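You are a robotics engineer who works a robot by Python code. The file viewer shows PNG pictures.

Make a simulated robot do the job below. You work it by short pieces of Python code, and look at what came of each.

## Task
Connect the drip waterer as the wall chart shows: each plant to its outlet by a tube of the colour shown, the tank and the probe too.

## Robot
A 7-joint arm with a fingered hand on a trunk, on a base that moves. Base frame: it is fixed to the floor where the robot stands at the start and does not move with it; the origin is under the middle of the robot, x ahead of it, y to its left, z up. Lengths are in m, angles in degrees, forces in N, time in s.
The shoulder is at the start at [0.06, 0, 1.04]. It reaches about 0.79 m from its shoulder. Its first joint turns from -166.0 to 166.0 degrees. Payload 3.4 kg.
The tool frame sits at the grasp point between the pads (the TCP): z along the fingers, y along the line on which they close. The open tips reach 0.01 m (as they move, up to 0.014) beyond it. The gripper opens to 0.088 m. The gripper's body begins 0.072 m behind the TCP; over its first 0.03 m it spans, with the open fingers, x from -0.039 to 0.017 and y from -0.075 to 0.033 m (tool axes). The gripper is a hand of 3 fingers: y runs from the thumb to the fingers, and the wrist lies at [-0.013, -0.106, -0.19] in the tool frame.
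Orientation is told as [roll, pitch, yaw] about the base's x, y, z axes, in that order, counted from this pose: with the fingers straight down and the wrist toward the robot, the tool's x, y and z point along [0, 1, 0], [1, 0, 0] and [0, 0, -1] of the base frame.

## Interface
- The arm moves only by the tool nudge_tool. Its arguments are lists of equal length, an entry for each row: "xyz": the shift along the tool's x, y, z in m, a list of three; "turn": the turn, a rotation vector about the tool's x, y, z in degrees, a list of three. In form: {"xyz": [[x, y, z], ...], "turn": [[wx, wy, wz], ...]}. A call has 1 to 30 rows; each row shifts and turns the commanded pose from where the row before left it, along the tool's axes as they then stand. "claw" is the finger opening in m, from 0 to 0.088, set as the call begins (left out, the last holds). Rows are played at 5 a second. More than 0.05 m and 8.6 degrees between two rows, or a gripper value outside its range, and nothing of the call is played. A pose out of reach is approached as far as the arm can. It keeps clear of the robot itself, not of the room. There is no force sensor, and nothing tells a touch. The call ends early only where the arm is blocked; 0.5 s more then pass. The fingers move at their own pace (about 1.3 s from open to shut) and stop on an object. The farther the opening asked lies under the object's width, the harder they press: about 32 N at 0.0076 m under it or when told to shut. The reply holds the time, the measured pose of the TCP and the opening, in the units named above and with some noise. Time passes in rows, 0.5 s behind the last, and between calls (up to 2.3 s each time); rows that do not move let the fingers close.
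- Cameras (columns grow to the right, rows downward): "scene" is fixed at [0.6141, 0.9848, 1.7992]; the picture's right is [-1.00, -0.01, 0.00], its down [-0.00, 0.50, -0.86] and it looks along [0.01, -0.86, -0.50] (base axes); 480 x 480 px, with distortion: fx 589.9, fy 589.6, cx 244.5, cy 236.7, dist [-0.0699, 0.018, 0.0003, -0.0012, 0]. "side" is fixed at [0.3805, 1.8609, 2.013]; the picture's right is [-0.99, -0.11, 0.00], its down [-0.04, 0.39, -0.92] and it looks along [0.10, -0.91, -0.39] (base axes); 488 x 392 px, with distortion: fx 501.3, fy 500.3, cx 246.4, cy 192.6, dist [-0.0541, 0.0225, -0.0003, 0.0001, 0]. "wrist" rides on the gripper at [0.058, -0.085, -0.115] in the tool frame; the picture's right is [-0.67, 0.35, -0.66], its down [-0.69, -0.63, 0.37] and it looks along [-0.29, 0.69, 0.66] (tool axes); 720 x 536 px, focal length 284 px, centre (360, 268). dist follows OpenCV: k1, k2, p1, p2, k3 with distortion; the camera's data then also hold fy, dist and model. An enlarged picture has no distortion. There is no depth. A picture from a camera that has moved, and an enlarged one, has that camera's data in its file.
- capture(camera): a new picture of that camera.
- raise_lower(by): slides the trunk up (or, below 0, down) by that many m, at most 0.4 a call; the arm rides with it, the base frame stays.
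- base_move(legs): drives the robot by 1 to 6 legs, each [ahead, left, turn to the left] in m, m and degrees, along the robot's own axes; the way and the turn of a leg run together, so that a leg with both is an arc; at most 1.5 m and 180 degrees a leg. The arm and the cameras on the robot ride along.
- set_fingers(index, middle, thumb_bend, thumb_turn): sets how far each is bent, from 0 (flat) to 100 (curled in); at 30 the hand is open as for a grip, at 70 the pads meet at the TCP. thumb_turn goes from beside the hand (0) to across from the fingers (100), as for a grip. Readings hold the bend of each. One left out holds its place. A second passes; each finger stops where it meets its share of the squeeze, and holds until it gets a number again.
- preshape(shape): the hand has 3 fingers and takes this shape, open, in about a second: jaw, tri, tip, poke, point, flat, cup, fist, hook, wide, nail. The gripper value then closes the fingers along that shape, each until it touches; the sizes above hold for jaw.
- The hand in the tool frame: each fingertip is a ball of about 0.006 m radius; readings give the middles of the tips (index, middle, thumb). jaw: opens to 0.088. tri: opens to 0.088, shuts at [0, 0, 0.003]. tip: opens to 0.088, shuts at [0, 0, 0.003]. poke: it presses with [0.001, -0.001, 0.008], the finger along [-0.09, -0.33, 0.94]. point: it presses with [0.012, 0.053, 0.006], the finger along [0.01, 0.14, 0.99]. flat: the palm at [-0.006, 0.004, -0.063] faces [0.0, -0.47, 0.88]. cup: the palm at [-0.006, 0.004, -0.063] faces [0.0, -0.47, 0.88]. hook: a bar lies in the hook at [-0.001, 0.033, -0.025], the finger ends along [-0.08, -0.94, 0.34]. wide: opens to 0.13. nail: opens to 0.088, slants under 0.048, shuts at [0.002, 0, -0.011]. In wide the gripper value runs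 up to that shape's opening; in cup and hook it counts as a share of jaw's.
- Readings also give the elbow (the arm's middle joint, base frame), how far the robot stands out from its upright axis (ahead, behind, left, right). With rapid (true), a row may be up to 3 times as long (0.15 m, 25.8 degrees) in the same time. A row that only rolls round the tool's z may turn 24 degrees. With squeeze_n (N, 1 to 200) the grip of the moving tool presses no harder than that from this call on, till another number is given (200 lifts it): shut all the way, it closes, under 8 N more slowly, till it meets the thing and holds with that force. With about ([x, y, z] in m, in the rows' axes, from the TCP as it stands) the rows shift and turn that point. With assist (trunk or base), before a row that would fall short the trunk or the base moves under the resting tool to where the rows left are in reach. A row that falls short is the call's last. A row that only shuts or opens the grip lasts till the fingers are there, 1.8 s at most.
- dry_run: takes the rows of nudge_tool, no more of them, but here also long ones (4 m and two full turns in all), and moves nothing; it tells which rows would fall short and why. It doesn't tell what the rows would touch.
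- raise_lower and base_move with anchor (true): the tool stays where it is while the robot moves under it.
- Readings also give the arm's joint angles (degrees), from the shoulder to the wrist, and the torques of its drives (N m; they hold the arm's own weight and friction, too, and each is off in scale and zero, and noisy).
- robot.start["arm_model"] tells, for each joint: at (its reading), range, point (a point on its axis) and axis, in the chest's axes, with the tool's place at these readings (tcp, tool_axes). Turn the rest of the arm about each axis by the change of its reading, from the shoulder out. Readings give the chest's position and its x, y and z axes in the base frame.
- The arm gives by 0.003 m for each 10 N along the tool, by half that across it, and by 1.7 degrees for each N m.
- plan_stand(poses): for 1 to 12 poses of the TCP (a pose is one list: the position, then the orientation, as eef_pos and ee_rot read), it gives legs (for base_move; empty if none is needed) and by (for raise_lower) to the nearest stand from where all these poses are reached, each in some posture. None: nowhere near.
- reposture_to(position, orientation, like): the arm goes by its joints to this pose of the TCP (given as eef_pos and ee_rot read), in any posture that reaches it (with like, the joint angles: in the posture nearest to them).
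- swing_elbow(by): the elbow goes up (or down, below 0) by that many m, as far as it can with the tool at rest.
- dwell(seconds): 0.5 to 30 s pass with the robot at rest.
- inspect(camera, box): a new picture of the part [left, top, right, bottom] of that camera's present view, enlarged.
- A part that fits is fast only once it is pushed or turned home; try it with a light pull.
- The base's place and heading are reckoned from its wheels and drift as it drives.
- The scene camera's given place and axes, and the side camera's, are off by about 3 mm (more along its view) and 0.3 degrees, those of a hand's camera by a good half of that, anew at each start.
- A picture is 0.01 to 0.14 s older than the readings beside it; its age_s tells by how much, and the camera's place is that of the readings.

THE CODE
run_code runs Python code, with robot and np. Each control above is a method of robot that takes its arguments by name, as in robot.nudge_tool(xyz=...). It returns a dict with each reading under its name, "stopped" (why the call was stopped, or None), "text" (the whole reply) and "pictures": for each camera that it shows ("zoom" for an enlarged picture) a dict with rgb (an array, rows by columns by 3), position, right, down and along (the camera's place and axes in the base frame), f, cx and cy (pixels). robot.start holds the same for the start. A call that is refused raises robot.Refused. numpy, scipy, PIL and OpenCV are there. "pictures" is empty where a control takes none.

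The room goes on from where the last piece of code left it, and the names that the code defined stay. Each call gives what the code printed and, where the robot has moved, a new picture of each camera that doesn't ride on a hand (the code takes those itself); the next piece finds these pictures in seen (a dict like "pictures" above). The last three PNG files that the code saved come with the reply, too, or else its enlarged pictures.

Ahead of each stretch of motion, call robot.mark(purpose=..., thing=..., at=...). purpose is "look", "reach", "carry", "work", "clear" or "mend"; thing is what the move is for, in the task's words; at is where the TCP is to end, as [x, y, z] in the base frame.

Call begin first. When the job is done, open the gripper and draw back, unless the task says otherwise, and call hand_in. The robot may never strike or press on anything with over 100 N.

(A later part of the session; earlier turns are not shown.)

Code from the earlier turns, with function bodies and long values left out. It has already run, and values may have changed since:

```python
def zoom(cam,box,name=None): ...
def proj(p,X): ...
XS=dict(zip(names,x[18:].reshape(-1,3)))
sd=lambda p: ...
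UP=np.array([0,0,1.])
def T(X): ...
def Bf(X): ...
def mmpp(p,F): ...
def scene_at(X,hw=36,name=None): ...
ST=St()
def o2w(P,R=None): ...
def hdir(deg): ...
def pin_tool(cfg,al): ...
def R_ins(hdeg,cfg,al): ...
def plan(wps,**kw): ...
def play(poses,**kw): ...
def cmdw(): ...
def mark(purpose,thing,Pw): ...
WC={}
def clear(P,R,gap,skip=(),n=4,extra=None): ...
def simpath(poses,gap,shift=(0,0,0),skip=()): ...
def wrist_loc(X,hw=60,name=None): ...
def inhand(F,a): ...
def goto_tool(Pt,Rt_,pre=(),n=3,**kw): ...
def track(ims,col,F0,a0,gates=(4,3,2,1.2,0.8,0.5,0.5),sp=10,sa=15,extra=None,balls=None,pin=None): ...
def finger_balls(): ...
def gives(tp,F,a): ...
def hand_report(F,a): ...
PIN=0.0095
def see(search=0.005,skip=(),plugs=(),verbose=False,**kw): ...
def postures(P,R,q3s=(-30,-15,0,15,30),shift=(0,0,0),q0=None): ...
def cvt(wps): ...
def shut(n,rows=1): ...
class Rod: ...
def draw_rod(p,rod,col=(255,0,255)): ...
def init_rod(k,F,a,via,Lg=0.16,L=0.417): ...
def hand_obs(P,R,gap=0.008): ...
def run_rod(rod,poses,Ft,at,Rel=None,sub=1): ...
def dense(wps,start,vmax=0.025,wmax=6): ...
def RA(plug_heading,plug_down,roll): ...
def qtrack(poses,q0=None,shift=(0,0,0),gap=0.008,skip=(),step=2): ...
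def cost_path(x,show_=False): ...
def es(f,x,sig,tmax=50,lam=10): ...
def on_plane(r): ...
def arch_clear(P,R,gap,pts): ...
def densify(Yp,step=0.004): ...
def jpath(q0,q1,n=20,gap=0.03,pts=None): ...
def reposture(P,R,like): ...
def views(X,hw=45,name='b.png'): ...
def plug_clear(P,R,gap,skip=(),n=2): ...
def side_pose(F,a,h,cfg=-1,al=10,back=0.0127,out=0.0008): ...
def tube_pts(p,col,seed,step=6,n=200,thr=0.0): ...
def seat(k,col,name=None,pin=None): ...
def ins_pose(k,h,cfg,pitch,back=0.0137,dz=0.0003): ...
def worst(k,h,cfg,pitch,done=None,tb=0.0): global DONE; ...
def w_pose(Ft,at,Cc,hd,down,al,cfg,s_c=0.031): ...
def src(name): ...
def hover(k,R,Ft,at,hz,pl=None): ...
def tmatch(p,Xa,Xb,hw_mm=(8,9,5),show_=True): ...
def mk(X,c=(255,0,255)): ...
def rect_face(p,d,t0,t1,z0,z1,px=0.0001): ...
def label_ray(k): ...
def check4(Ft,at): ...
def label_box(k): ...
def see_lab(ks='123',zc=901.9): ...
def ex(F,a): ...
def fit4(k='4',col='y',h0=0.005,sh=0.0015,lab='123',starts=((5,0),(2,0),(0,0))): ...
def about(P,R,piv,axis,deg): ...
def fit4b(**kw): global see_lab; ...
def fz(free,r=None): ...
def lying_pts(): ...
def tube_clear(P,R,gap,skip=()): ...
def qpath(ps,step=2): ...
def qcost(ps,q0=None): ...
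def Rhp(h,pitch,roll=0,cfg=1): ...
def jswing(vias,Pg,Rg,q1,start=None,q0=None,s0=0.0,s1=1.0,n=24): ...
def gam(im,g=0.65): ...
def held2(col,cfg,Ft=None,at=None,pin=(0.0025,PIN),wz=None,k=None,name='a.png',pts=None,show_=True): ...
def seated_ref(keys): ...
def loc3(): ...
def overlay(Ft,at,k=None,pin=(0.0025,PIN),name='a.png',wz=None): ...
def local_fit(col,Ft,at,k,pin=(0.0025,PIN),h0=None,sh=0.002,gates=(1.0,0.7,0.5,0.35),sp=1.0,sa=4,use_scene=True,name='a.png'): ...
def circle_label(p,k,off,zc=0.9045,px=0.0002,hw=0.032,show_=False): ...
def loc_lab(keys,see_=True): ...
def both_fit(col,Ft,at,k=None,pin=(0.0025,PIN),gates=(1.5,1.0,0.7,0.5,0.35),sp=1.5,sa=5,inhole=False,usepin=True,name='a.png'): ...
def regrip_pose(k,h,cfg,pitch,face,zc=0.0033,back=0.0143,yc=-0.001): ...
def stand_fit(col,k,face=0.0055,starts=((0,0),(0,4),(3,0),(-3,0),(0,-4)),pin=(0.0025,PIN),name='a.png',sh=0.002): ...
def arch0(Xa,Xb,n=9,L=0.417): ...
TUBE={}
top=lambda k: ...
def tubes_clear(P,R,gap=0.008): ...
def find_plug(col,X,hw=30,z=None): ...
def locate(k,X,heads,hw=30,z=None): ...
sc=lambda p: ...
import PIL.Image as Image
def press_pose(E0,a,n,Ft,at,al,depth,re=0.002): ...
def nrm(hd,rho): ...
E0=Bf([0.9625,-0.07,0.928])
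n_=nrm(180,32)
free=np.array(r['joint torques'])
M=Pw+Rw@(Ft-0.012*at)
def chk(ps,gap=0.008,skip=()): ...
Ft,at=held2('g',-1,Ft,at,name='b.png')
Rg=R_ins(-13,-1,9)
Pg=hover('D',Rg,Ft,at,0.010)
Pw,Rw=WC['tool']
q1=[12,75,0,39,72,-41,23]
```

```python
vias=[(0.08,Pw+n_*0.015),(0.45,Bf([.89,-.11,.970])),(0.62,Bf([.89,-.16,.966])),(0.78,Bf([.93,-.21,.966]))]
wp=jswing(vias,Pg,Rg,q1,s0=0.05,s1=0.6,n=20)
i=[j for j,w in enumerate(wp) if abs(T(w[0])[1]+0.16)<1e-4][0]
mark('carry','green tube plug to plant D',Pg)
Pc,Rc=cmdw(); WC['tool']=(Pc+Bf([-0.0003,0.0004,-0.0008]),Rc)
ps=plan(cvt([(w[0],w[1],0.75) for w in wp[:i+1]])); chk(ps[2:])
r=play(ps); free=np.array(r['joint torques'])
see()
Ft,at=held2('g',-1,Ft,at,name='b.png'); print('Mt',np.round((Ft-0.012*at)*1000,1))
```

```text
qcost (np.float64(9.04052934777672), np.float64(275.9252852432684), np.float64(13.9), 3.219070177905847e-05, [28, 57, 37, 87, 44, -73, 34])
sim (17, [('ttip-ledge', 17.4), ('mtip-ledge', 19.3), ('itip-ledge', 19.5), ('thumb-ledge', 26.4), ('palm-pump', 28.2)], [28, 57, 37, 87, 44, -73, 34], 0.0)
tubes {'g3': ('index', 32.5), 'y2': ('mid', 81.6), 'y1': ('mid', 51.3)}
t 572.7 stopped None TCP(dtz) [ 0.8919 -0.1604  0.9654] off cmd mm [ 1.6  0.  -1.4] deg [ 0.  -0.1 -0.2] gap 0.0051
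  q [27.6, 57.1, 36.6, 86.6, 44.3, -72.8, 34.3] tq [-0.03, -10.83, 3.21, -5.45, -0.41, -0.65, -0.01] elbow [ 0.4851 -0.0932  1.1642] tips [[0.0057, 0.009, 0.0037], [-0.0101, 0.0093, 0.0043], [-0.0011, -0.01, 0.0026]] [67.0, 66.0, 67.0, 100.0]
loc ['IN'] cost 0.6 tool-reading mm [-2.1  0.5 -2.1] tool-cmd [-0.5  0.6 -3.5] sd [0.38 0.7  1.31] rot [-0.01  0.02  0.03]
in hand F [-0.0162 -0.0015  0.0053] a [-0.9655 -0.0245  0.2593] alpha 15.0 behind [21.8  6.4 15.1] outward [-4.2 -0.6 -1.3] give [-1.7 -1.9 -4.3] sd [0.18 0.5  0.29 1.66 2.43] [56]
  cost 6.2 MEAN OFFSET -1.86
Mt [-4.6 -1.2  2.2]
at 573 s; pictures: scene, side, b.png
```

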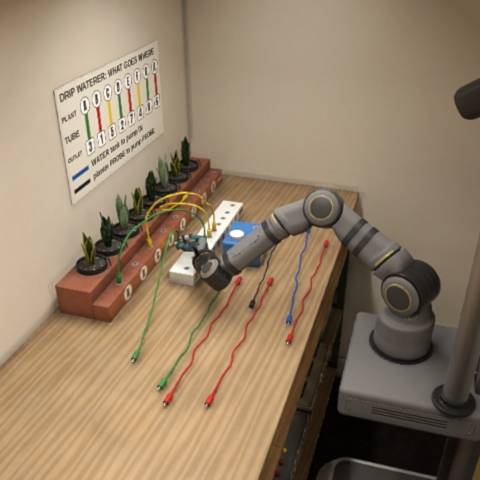

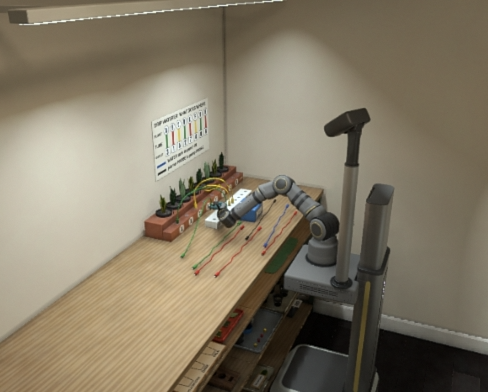

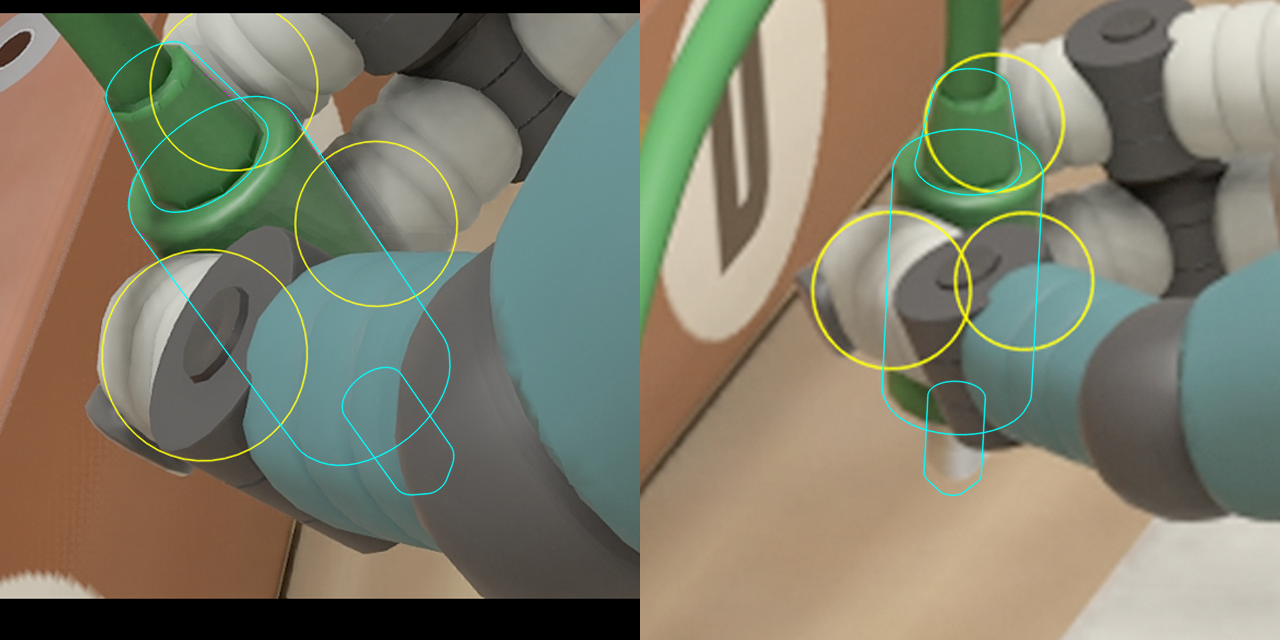

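```python
Ft=np.array([-0.0158,-0.0013,0.0050]); at=pin_tool(-1,13)
Rg=R_ins(-13,-1,11.5); Pg=hover('D',Rg,Ft,at,0.007)
Pc,Rc=cmdw(); WC['tool']=(Pc+Bf([-0.0003,0.0006,-0.0012]),Rc)
ps=plan(cvt([(Bf([.93,-.21,.965]),Rg,2),(Pg+UP*0.001-hdir(-13)*0.008,Rg,2.5),(Pg,Rg,1.5)])); chk(ps)
r=play(ps); free=np.array(r['joint torques'])
see(); loc_lab('CD',see_=False) if False else None
Ft,at=both_fit('g',Ft,at,k='D',gates=(2,1.5,1.0,0.7,0.5,0.35),sp=3,sa=10); print('Mt',np.round((Ft-0.012*at)*1000,1))
views(XS['D']+UP*0.03)
```

```text
qcost (np.float64(9.631196211246355), np.float64(130.75116231080148), np.float64(48.28959808324289), 8.344907718607438e-05, [23, 78, 34, 38, 49, -48, 11])
sim (8, [('palm-tube3', 9.3), ('palm-plug3', 10.3), ('ttip-box', 12.3), ('mid-tube3', 12.6), ('mid-plug3', 13.2)], [23, 78, 34, 38, 49, -48, 11], 0.0001)
tubes {'g3': ('cam', 3.3), 'y2': ('itip', 23.6), 'y1': ('cam', 35.1)}
t 575.2 stopped None TCP(dtz) [ 0.9806 -0.2631  0.9622] off cmd mm [ 0.3  0.1 -2. ] deg [-0.1  0.2 -0.3] gap 0.0058
  q [22.3, 79.3, 33.8, 35.8, 49.7, -48.0, 10.4] tq [0.21, -13.91, 1.86, -6.26, -0.47, -0.23, 0.08] elbow [ 0.5225 -0.0839  1.0628] tips [[0.0057, 0.009, 0.0037], [-0.0106, 0.0101, 0.0032], [-0.0003, -0.0103, 0.0017]] [67.0, 67.0, 67.0, 100.0]
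loc ['6', '7', '8', 'F', 'PR'] cost 0.9 tool-reading mm [-1.4  0.5 -1.1] tool-cmd [-1.1  0.7 -3.1] sd [0.34 0.33 0.42] rot [-0.07 -0.14  0.04]
in hand F [-0.0153 -0.      0.0074] a [-0.9294  0.0511  0.3655] alpha 21.5 behind [20.4  5.4 16.6] outward [-4.3  2.2 -0.2] give [-1.6 -1.9 -3.8] sd [0.19 0.55 0.29 0.75 1.24] [54, 51]
  cost 9.0 MEAN OFFSET -0.62
  pin tip - socket mm [ 2.53 -2.58  5.29] face - socket [ 1.05 -1.72 14.64] tilt deg [ 9.  -5.2]
Mt [-4.2 -0.6  3. ]
at 575 s; pictures: scene, side, a.png, b.png
```

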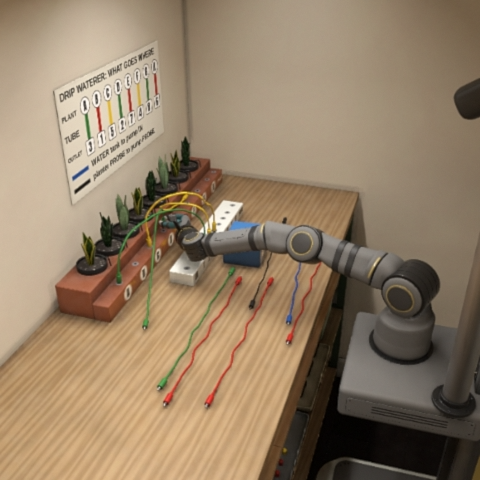

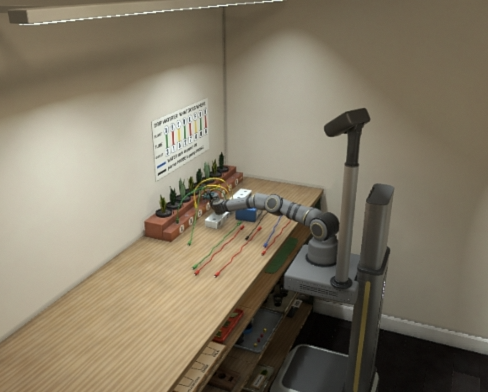

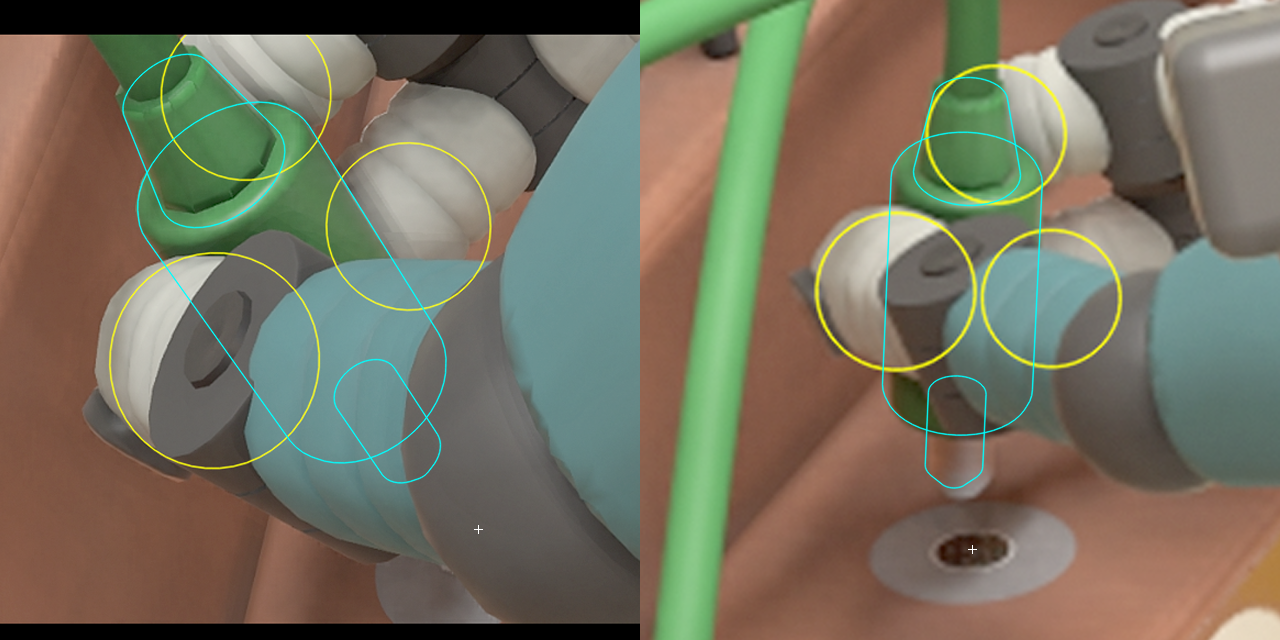

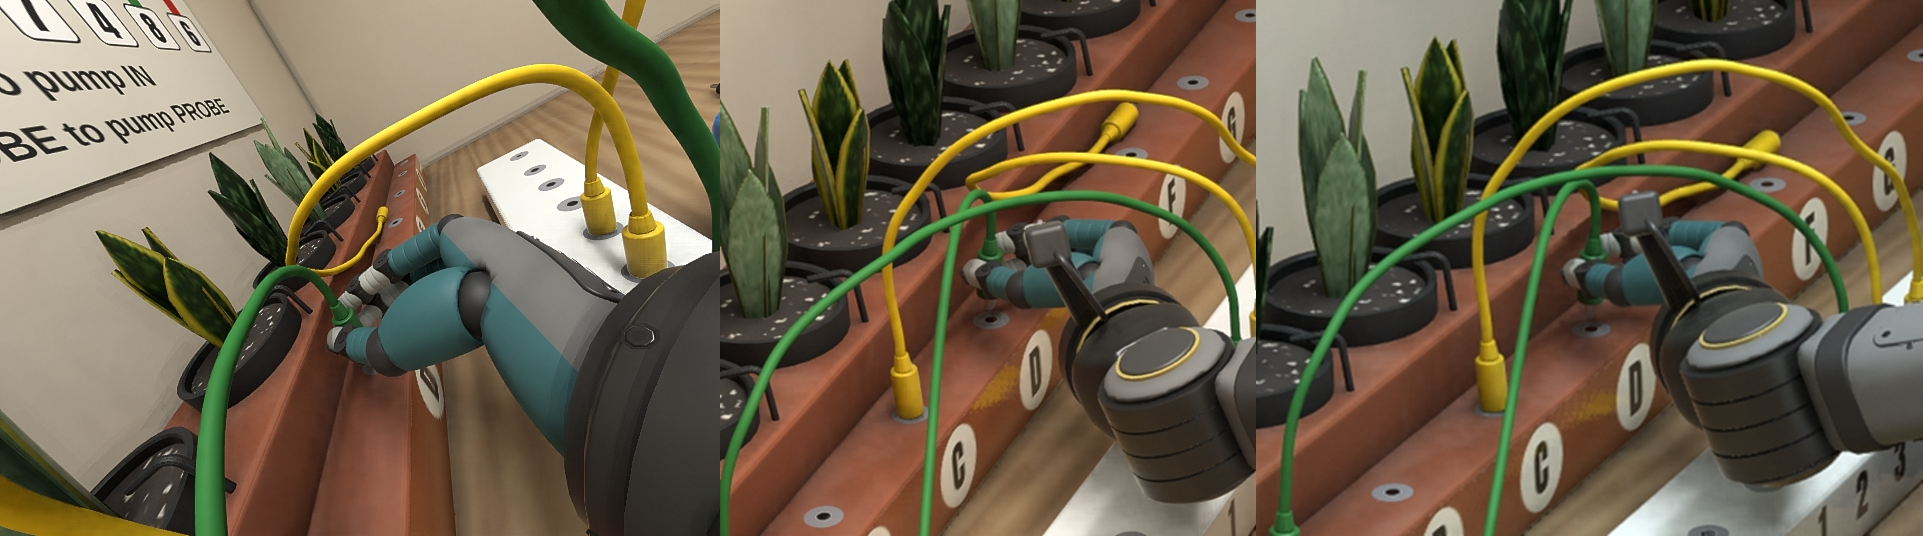

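```python
print(src('scene_at')); print(src('track')); print(src('local_fit'))
def side_at(X,h2=6):
    sd0=sd(robot.capture(camera='side')['pictures']['side']); u=[int(round(v)) for v in proj(sd0,X)]
    return sd(zoom('side',[u[0]-h2,u[1]-h2,u[0]+h2,u[1]+h2]))
def pinview(k,Ft,at,hz=0.006,name='a.png',pl=None):
    X=XS[k]; p=scene_at(X+UP*hz,7); s=side_at(X+UP*hz,4); ims=[]; Pw,Rw=WC['tool']; tip=Pw+Rw@(Ft+(pl or PIN)*at)
    for q in(p,s):
        im=Image.fromarray(np.asarray(gam(q['rgb']))); print(im.size,'socket',np.round(proj(q,X),1),'tip',np.round(proj(q,tip),1),'mm/px',round(mmpp(q,X),4)); ims.append(np.asarray(im))
    h=min(i.shape[0] for i in ims); Image.fromarray(np.hstack([i[:h] for i in ims])).save(name); WC['pv']=(p,s)
pinview('D',Ft,at)
```

```text
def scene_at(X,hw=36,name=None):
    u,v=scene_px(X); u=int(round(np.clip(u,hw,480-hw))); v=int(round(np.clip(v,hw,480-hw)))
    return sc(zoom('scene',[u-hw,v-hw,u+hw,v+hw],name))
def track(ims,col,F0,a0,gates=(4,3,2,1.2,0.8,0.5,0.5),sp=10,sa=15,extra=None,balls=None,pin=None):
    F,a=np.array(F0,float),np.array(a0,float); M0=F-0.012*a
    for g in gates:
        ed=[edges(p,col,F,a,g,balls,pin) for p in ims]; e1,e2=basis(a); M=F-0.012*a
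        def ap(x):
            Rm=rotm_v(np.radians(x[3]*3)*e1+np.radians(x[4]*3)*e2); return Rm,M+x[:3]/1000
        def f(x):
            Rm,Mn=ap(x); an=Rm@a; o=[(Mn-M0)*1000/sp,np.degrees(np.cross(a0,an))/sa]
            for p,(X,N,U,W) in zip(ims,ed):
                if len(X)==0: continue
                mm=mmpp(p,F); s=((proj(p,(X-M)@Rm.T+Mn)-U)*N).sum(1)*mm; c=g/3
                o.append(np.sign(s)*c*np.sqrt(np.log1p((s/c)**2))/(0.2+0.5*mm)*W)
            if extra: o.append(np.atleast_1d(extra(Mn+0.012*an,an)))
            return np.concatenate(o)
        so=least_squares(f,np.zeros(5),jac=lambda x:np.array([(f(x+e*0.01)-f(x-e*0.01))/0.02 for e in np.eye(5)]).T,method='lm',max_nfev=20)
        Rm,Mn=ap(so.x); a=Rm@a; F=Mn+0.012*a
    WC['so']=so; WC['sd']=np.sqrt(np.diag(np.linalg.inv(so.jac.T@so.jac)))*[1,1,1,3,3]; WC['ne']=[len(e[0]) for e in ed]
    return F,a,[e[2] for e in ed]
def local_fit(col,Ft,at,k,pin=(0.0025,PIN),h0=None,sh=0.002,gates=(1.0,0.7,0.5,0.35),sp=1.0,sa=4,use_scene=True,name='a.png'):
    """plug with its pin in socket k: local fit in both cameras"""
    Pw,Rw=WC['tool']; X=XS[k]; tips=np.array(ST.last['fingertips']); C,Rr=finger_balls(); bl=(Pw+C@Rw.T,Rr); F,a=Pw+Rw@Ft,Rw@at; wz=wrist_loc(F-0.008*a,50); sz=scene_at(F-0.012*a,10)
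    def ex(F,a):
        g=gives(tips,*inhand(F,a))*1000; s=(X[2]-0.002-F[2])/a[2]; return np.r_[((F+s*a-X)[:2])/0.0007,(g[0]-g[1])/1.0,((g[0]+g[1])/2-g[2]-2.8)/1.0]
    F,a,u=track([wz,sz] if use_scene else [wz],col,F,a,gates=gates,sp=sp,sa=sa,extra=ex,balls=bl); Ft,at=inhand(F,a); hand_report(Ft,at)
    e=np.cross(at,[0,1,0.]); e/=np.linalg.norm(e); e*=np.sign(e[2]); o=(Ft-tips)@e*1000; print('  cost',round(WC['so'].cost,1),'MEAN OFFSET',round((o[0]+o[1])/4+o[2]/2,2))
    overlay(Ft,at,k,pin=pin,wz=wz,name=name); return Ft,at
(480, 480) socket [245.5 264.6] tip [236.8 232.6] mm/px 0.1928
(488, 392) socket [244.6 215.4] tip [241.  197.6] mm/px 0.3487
at 575 s; pictures: a.png
```

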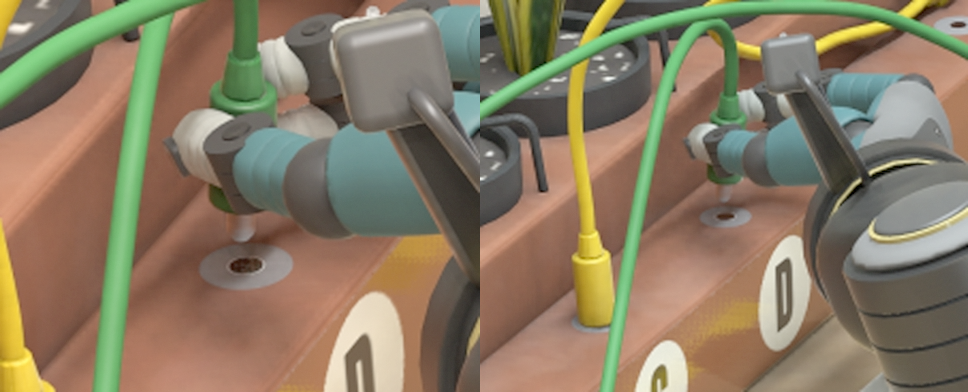

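```python
def pin_fit(col,Ft,at,k,du,dv,pin=(0.0025,PIN),gates=(1.2,0.8,0.5,0.35),name='a.png',sv=0.3):
    """du,dv: real pin tip minus drawn pin tip, in px of the 640-px overlay"""
    Pw,Rw=WC['tool']; tips=np.array(ST.last['fingertips']); C,Rr=finger_balls(); bl=(Pw+C@Rw.T,Rr); F,a=Pw+Rw@Ft,Rw@at; wz=wrist_loc(F-0.008*a,50); sz=scene_at(F-0.012*a,10); mm=mmpp(sz,F)
    U=proj(sz,F+pin[1]*a)+np.array([du,dv])*0.0875/mm
    def ex(F,a):
        g=gives(tips,*inhand(F,a))*1000; return np.r_[(g[0]-g[1])/1.0,((g[0]+g[1])/2-g[2]-2.4)/1.5,(proj(sz,F+pin[1]*a)-U)*mm/np.array([0.08,sv])]
    F,a,u=track([wz,sz],col,F,a,gates=gates,sp=2,sa=8,extra=ex,balls=bl); Ft,at=inhand(F,a); hand_report(Ft,at)
    print('  cost',round(WC['so'].cost,1),'Mt',np.round((Ft-0.012*at)*1000,1)); overlay(Ft,at,k,pin=pin,wz=wz,name=name); return Ft,at
Ft,at=pin_fit('g',Ft,at,'D',11,7)
```

```text
in hand F [-0.0156 -0.0004  0.0063] a [-0.948   0.0315  0.3167] alpha 18.5 behind [20.7  5.4 16.3] outward [-4.3  1.4 -0.5] give [-1.5 -1.7 -3.9] sd [0.12 0.47 0.27 0.53 0.65] [56, 56]
  cost 10.9 Mt [-4.2 -0.8  2.5]
  pin tip - socket mm [ 1.1  -1.63  5.18] face - socket [ 0.05 -1.06 14.6 ] tilt deg [ 6.4 -3.4]
at 575 s; pictures: a.png
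```

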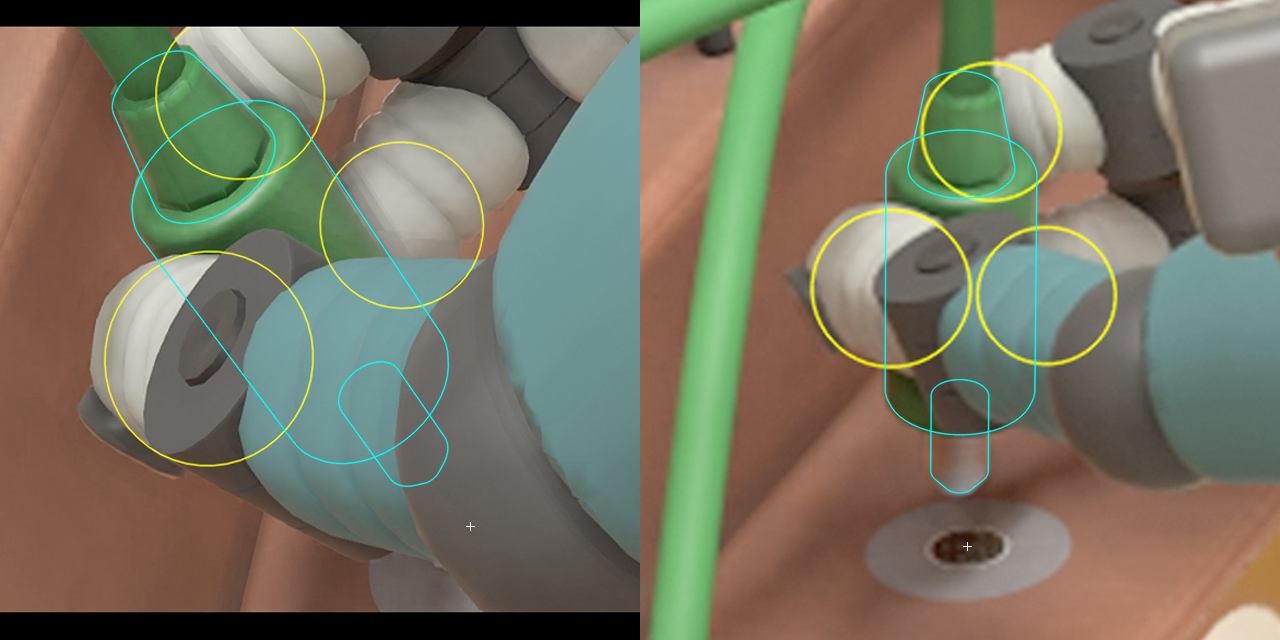

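```python
Pw,Rw=WC['tool']; R2=R_ins(-13,-1,13.5)
mark('work','green tube plug into plant D socket',hover('D',R2,Ft,at,-0.0095))
off=Bf([0,-0.0002,0])
r=goto_tool(hover('D',R2,Ft,at,-0.004)+off,R2,pre=[(hover('D',R2,Ft,at,0.003)+off,R2,2)],n=3); print(fz(free))
see()
Ft,at=both_fit('g',Ft,at,k='D',inhole=False); print('Mt',np.round((Ft-0.012*at)*1000,1))
```

```text
t 576.8 stopped None TCP(dtz) [ 0.9794 -0.2613  0.956 ] off cmd mm [-0.6  0.7  0.9] deg [-0.1 -0.1  0. ] gap 0.0058
  q [22.5, 79.5, 34.2, 36.0, 50.9, -47.4, 8.3] tq [-0.1, -12.88, 1.65, -6.14, -0.4, 0.02, -0.05] elbow [ 0.52   -0.0877  1.062 ] tips [[0.0057, 0.009, 0.0037], [-0.0106, 0.0101, 0.0032], [-0.0003, -0.0103, 0.0017]] [67.0, 67.0, 67.0, 100.0]
[-2.   0.4  1.5]
loc ['6', '7', '8', 'F', 'PR'] cost 0.4 tool-reading mm [-0.4  0.4 -1.5] tool-cmd [-1.   1.1 -0.7] sd [0.34 0.33 0.42] rot [-0.07 -0.08  0.03]
in hand F [-0.0152  0.0003  0.0084] a [-0.9152  0.0544  0.3993] alpha 23.6 behind [20.5  5.7 16.8] outward [-4.1  2.9  0.2] give [-1.9 -2.  -3.6] sd [0.18 0.53 0.29 0.68 1.17] [52, 46]
  cost 8.4 MEAN OFFSET -0.21
  pin tip - socket mm [ 2.91 -1.37 -1.53] face - socket [ 1.36 -0.5   7.8 ] tilt deg [ 9.4 -5.3]
Mt [-4.2 -0.3  3.6]
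at 577 s; pictures: scene, side, a.png
```

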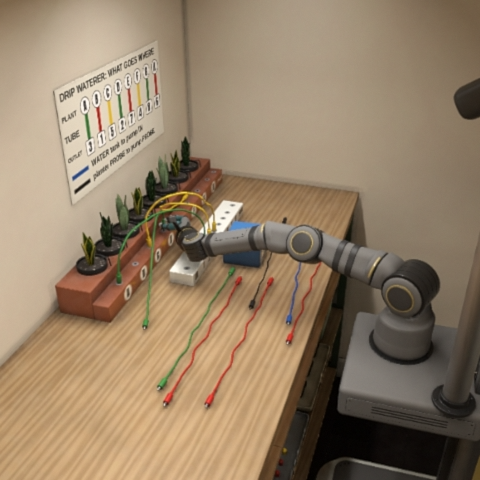

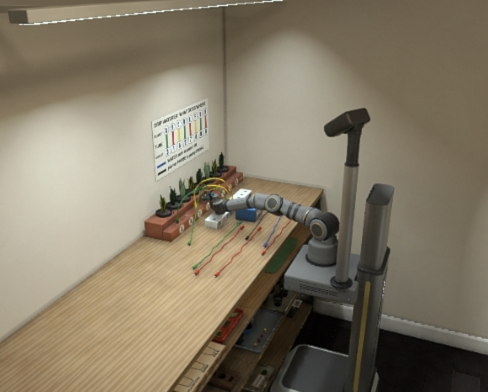

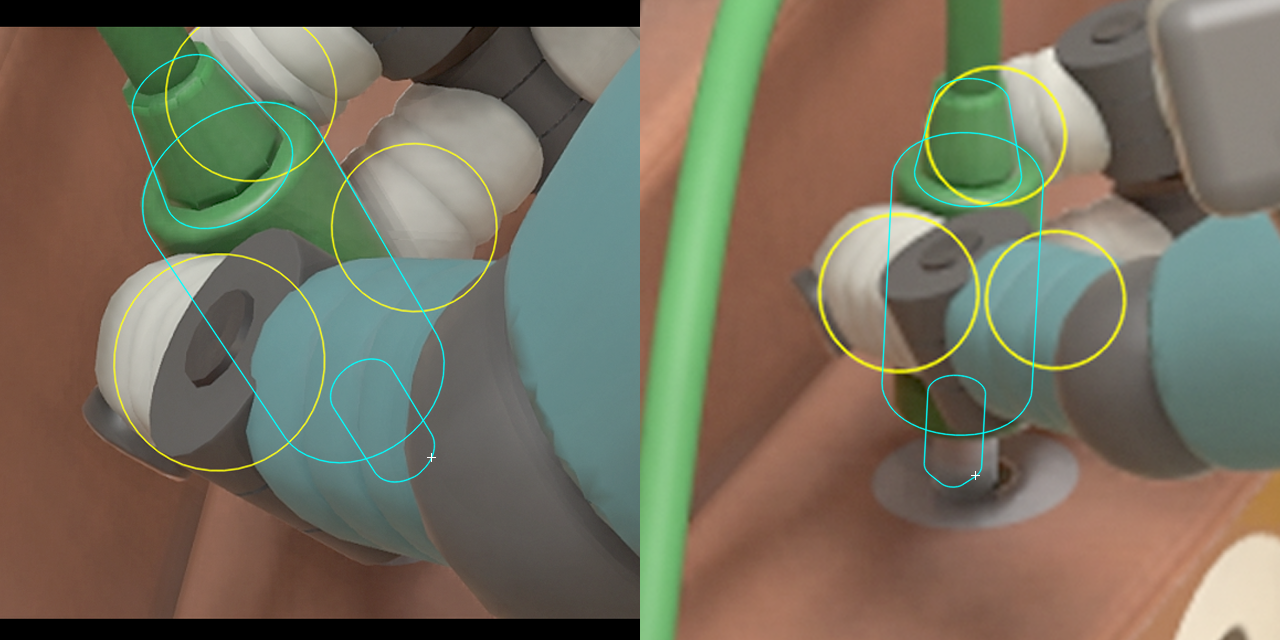

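```python
Ft,at=pin_fit('g',Ft,at,'D',15,7,sv=1.0)
```

```text
in hand F [-0.0155 -0.0003  0.0068] a [-0.9427  0.0227  0.3328] alpha 19.4 behind [20.8  5.6 16.2] outward [-4.2  1.7 -0.3] give [-1.8 -1.8 -3.7] sd [0.12 0.5  0.28 0.71 0.82] [53, 55]
  cost 11.3 Mt [-4.2 -0.6  2.8]
  pin tip - socket mm [ 0.88  0.06 -1.59] face - socket [-0.07  0.49  7.85] tilt deg [ 5.8 -2.6]
at 577 s; pictures: a.png
```

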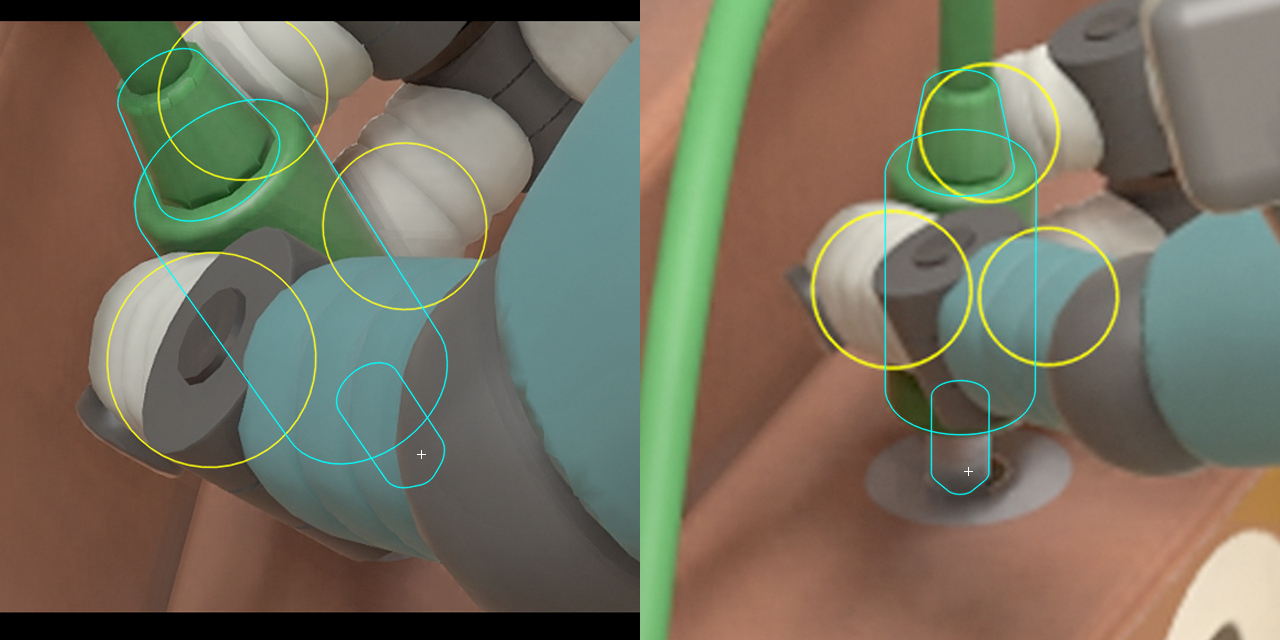

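```python
Pc,Rc=cmdw()
r=play(plan([(Pc+Bf([-0.0011,0,0]),Rc,1),(Pc+Bf([-0.0008,0,-0.003]),Rc,2)])); print(fz(free))
see()
Ft,at=both_fit('g',Ft,at,k='D',inhole=True,sa=2); print('Mt',np.round((Ft-0.012*at)*1000,1))
```

```text
t 578.0 stopped None TCP(dtz) [ 0.9791 -0.2626  0.9532] off cmd mm [-0.2 -0.6  1.1] deg [ 0.1 -0.1  0. ] gap 0.0059
  q [22.8, 79.1, 34.2, 37.0, 50.9, -47.7, 8.9] tq [-0.94, -10.76, 2.07, -3.32, -0.15, 0.53, -0.06] elbow [ 0.5217 -0.0886  1.0634] tips [[0.0059, 0.0086, 0.003], [-0.0106, 0.0101, 0.0032], [0.001, -0.0102, 0.0027]] [67.0, 66.0, 67.0, 100.0]
[-3.2 -0.6  4.3]
loc ['6', '7', '8'] cost 0.1 tool-reading mm [-1.5  1.8 -0.8] tool-cmd [-1.6  1.3  0.3] sd [0.68 0.9  0.85] rot [ 0.03  0.   -0.01]
in hand F [-0.014  -0.0006  0.0064] a [-0.9131  0.0437  0.4055] alpha 23.9 behind [19.1  3.9 15.6] outward [-4.9  1.6 -2.7] give [-1.3 -1.5 -4. ] sd [0.16 0.43 0.28 0.65 0.98] [55, 51]
  cost 17.1 MEAN OFFSET -2.19
  pin tip - socket mm [ 0.12  0.29 -2.  ] face - socket [-1.49  1.03  7.34] tilt deg [ 9.7 -4.5]
Mt [-3.  -1.1  1.6]
at 578 s; pictures: scene, side, a.png
```

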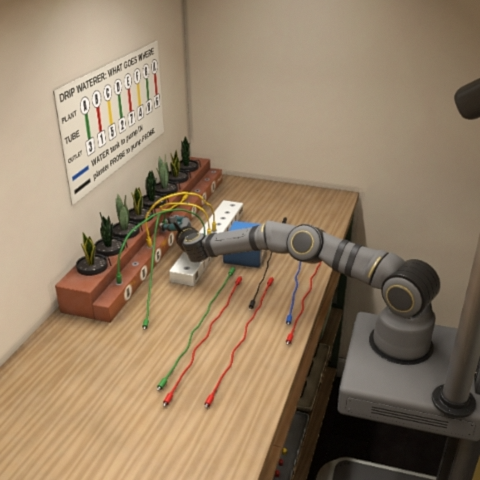

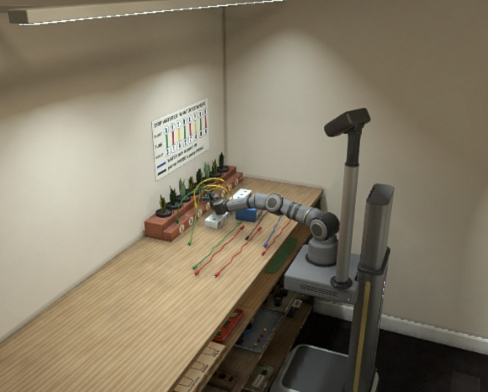

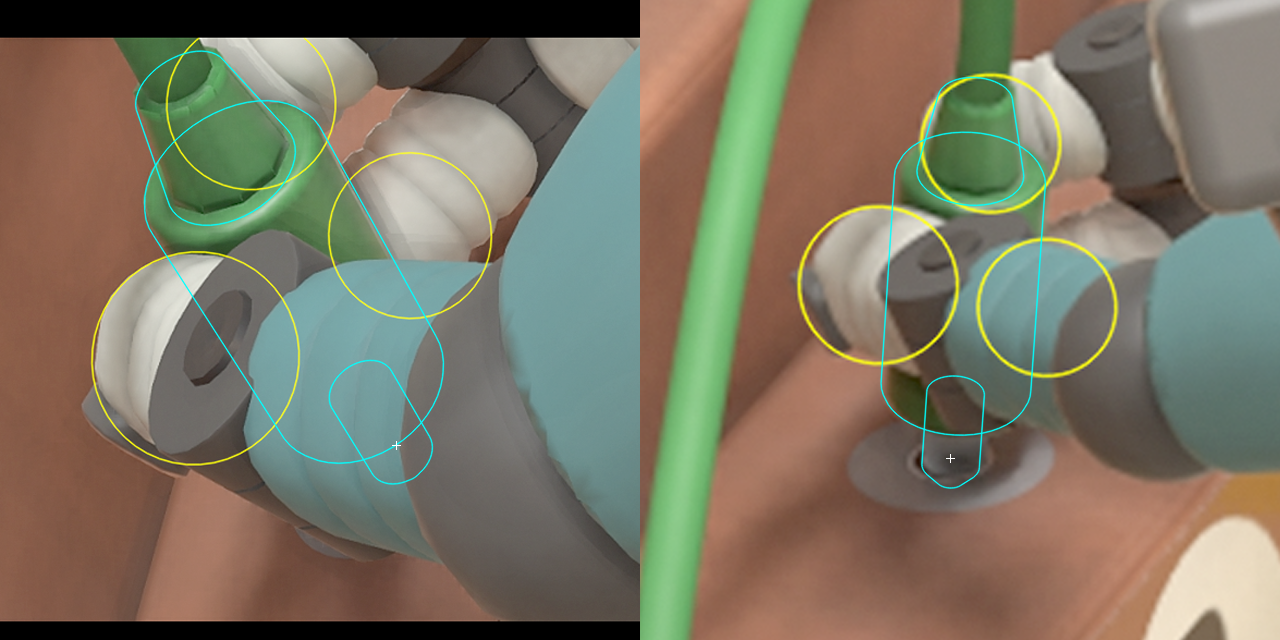

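```python
Pc,Rc=cmdw()
r=play(plan([(Pc+Bf([0.0035,-0.0012,-0.0005]),Rc,3)]),claw=0.0,squeeze_n=12); print(fz(free))
see()
a0=pin_tool(-1,17); Ft,at=both_fit('g',Ft-0.012*at+0.012*a0,a0,k='D',inhole=True,sa=4,sp=2); print('Mt',np.round((Ft-0.012*at)*1000,1))
```

```text
t 579.5 stopped None TCP(dtz) [ 0.9824 -0.2625  0.9529] off cmd mm [-0.3  0.7  1.3] deg [ 0.1 -0.1 -0.1] gap 0.0052
  q [21.9, 80.9, 34.4, 33.4, 51.7, -46.7, 7.0] tq [-0.85, -10.45, 2.03, -3.53, 0.02, 0.85, -0.16] elbow [ 0.5221 -0.0825  1.0542] tips [[0.0048, 0.0099, 0.0042], [-0.0087, 0.0099, 0.0025], [0.001, -0.0102, 0.0027]] [66.0, 67.0, 67.0, 100.0]
[-6.8  0.9  6. ]
loc ['6'] cost 0.5 tool-reading mm [-2.   1.3 -0.9] tool-cmd [-2.3  2.   0.4] sd [0.82 1.17 0.88] rot [-0.01  0.05 -0.04]
in hand F [-0.0134 -0.0011  0.0046] a [-0.9362  0.0323  0.35  ] alpha 20.5 behind [16.8  4.8 14.4] outward [-6.   0.3 -3.3] give [ 0.5 -1.4 -4. ] sd [0.17 0.43 0.26 0.82 1.26] [54, 39]
  cost 17.8 MEAN OFFSET -3.08
  pin tip - socket mm [ 0.83  0.83 -1.5 ] face - socket [-0.24  1.34  7.92] tilt deg [ 6.4 -3.1]
Mt [-2.2 -1.4  0.4]
at 580 s; pictures: scene, side, a.png
```

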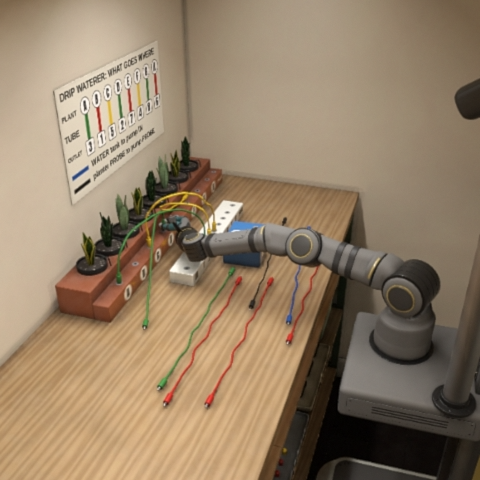

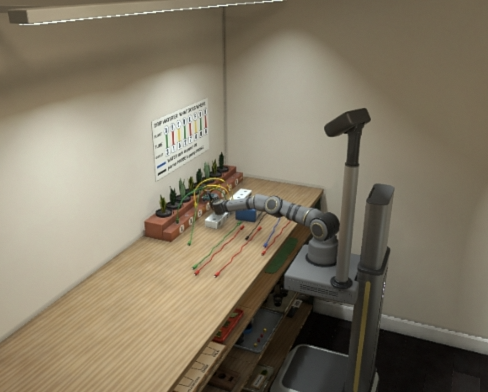

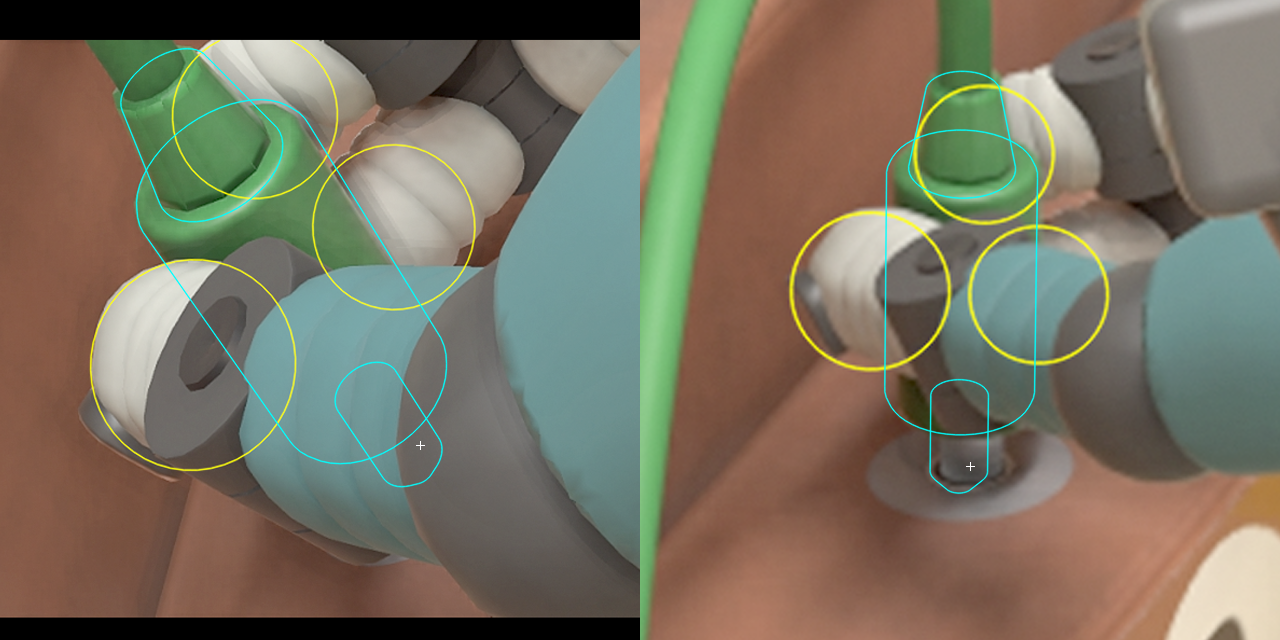

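```python
def closeup(X,hw_mm=12,name='a.png',wrist=False,marks=()):
    ims=[]
    for q in ([scene_at(X,10),side_at(X,4)]+([wrist_loc(X,50)] if wrist else [])):
        u=proj(q,X); h=hw_mm/mmpp(q,X); im=Image.fromarray(np.asarray(gam(q['rgb']))).transform((640,640),Image.EXTENT,(u[0]-h+.5,u[1]-h+.5,u[0]+h+.5,u[1]+h+.5),Image.BICUBIC); a_=np.array(im)
        import cv2
        for m in marks:
            v=(proj(q,m)-u)/h*320+320; cv2.drawMarker(a_,(int(v[0]),int(v[1])),(0,255,255),cv2.MARKER_CROSS,9,1)
        ims.append(a_)
    Image.fromarray(np.hstack(ims)).save(name)
closeup(XS['D']+UP*0.003,10,marks=[XS['D']]+[XS['D']+hdir(x)*0.0035 for x in range(0,360,45)])
Pw,Rw=WC['tool']; print(clear(Pw,Rw,0.008,n=6),tubes_clear(Pw,Rw))
```

```text
[('mid-ledge', 6.4), ('mtip-ledge', 6.4), ('ttip-box', 12.2), ('flange-pump', 12.6), ('ttip-pots', 13.2), ('ttip-ledge', 14.5)] [('g3', 'cam', np.float64(9.0)), ('y2', 'itip', np.float64(34.0)), ('y1', 'cam', np.float64(39.4))]
at 580 s; pictures: a.png
```

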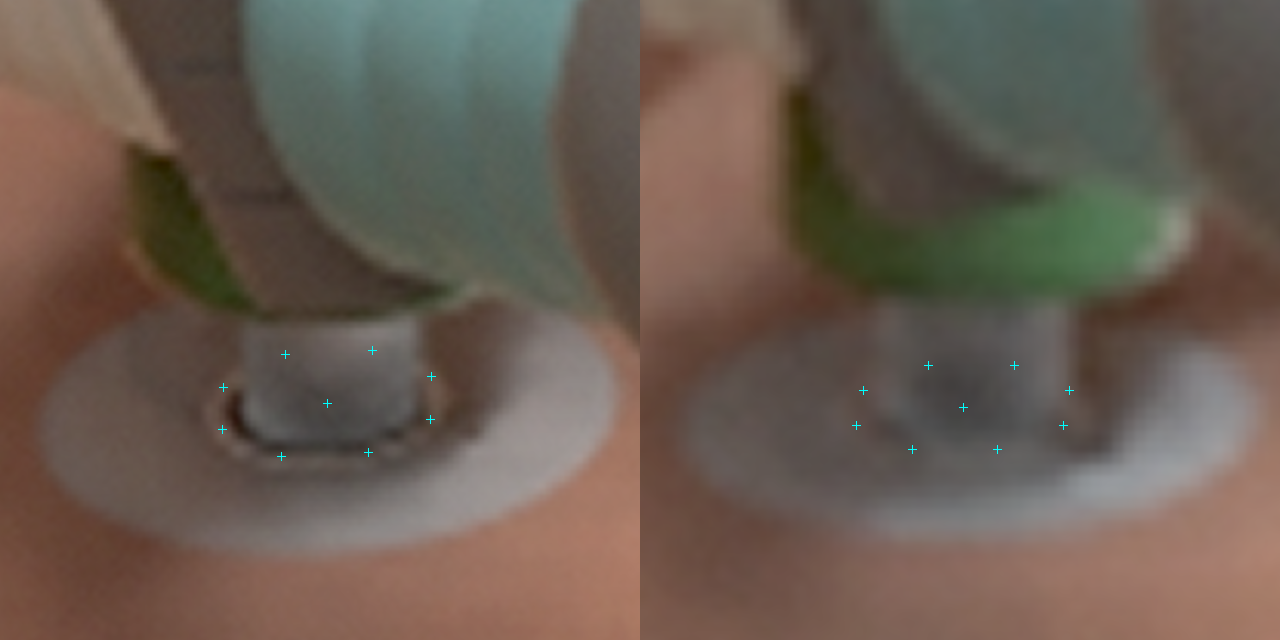

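```python
print(src('wrist_loc')); print(src('edges'))
import copy
def shiftcam(p,e):
    q=dict(p); q['position']=np.asarray(p['position'])+e; return q
def joint_fit(col,Ft,at,k=None,inhole=False,pin=(0.0025,PIN),name='a.png',us=(-0.0015,-0.001,-0.0005,0,0.0005,0.001),sa=6,sp=2):
    """as both_fit, but the hand's place across the scene camera's view is free, too"""
    Pw,Rw=WC['tool']; tips=np.array(ST.last['fingertips']); C,Rr=finger_balls(); F0,a0=Pw+Rw@Ft,Rw@at; wz=wrist_loc(F0-0.008*a0,50); sz=scene_at(F0-0.012*a0,10)
    v=F0-np.asarray(sz['position']); v/=np.linalg.norm(v); u=np.cross(UP,v); u/=np.linalg.norm(u); res=[]
    for s in us:
        e=u*s; bl=(Pw+e+C@Rw.T,Rr)
        def ex(F,a):
            g=gives(tips,Rw.T@(F-Pw-e),Rw.T@a)*1000; o=[(g[0]-g[1])/1.5,((g[0]+g[1])/2-g[2]-2.4)/1.5]
            if inhole: X=XS[k]; o+=list(((F+(X[2]-0.001-F[2])/a[2]*a-X)[:2])/0.0003)
            return np.array(o)
        F,a,_=track([shiftcam(wz,e),sz],col,F0+e,a0,gates=(1.5,1.0,0.7,0.5,0.35),sp=sp,sa=sa,extra=ex,balls=bl); sco=WC['so'].cost-0.5*sum(WC['ne'])+0.5*(s/0.001)**2
        res.append((sco,s,F,a,WC['ne'],WC['sd'])); print('   u',s,round(WC['so'].cost,1),WC['ne'],np.round(np.degrees(T(a)[:2]),1))
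    _,s,F,a,WC['ne'],WC['sd']=min(res,key=lambda x:x[0]); WC['tool']=(Pw+u*s,Rw); WC['pose']=(WC['pose'][0]+u*s,WC['pose'][1]); Ft,at=inhand(F,a); hand_report(Ft,at); print('  shift',s,'Mt',np.round((Ft-0.012*at)*1000,1))
    overlay(Ft,at,k,pin=pin,wz=shiftcam(wz,u*s),name=name); return Ft,at
Ft,at=joint_fit('g',Ft,at,'D',inhole=True)
```

```text
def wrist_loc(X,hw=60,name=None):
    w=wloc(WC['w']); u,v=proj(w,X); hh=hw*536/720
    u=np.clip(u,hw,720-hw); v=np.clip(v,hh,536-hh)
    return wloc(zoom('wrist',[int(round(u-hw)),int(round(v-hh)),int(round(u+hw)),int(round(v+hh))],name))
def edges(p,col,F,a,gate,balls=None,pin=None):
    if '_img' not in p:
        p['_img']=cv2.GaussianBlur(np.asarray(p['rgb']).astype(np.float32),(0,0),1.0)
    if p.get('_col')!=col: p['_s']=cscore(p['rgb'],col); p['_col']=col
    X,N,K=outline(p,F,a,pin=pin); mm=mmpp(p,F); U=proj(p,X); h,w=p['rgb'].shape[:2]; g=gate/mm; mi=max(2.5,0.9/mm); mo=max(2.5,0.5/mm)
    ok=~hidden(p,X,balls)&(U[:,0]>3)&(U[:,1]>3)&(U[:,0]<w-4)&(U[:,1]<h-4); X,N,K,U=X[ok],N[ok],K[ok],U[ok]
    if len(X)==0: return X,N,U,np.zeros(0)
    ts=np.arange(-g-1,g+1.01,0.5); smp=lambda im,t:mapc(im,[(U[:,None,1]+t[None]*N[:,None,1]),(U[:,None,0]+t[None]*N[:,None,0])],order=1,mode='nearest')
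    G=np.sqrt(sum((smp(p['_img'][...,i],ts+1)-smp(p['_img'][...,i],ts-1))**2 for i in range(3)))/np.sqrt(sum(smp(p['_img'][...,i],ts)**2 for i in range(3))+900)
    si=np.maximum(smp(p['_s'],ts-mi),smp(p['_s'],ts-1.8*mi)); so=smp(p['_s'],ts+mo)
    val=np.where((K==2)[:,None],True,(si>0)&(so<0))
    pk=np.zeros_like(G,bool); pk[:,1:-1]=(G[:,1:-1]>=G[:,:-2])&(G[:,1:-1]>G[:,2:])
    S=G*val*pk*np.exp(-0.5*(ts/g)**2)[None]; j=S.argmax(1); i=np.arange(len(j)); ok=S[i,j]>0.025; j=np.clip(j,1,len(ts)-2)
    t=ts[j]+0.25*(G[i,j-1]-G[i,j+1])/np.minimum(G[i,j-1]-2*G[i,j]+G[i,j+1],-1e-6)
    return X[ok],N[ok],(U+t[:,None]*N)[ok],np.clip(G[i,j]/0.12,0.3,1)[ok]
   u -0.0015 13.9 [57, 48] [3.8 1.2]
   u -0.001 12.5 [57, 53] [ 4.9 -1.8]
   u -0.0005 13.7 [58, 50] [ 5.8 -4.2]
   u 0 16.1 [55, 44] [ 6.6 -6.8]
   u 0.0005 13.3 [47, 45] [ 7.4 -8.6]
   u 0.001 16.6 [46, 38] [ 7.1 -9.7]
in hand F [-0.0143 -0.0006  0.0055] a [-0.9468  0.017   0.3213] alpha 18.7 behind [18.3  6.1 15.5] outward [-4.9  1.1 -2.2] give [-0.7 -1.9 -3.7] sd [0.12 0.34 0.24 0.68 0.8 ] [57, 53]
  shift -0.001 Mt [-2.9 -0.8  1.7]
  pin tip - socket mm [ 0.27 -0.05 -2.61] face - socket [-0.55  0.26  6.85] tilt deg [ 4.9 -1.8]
at 580 s; pictures: a.png
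```

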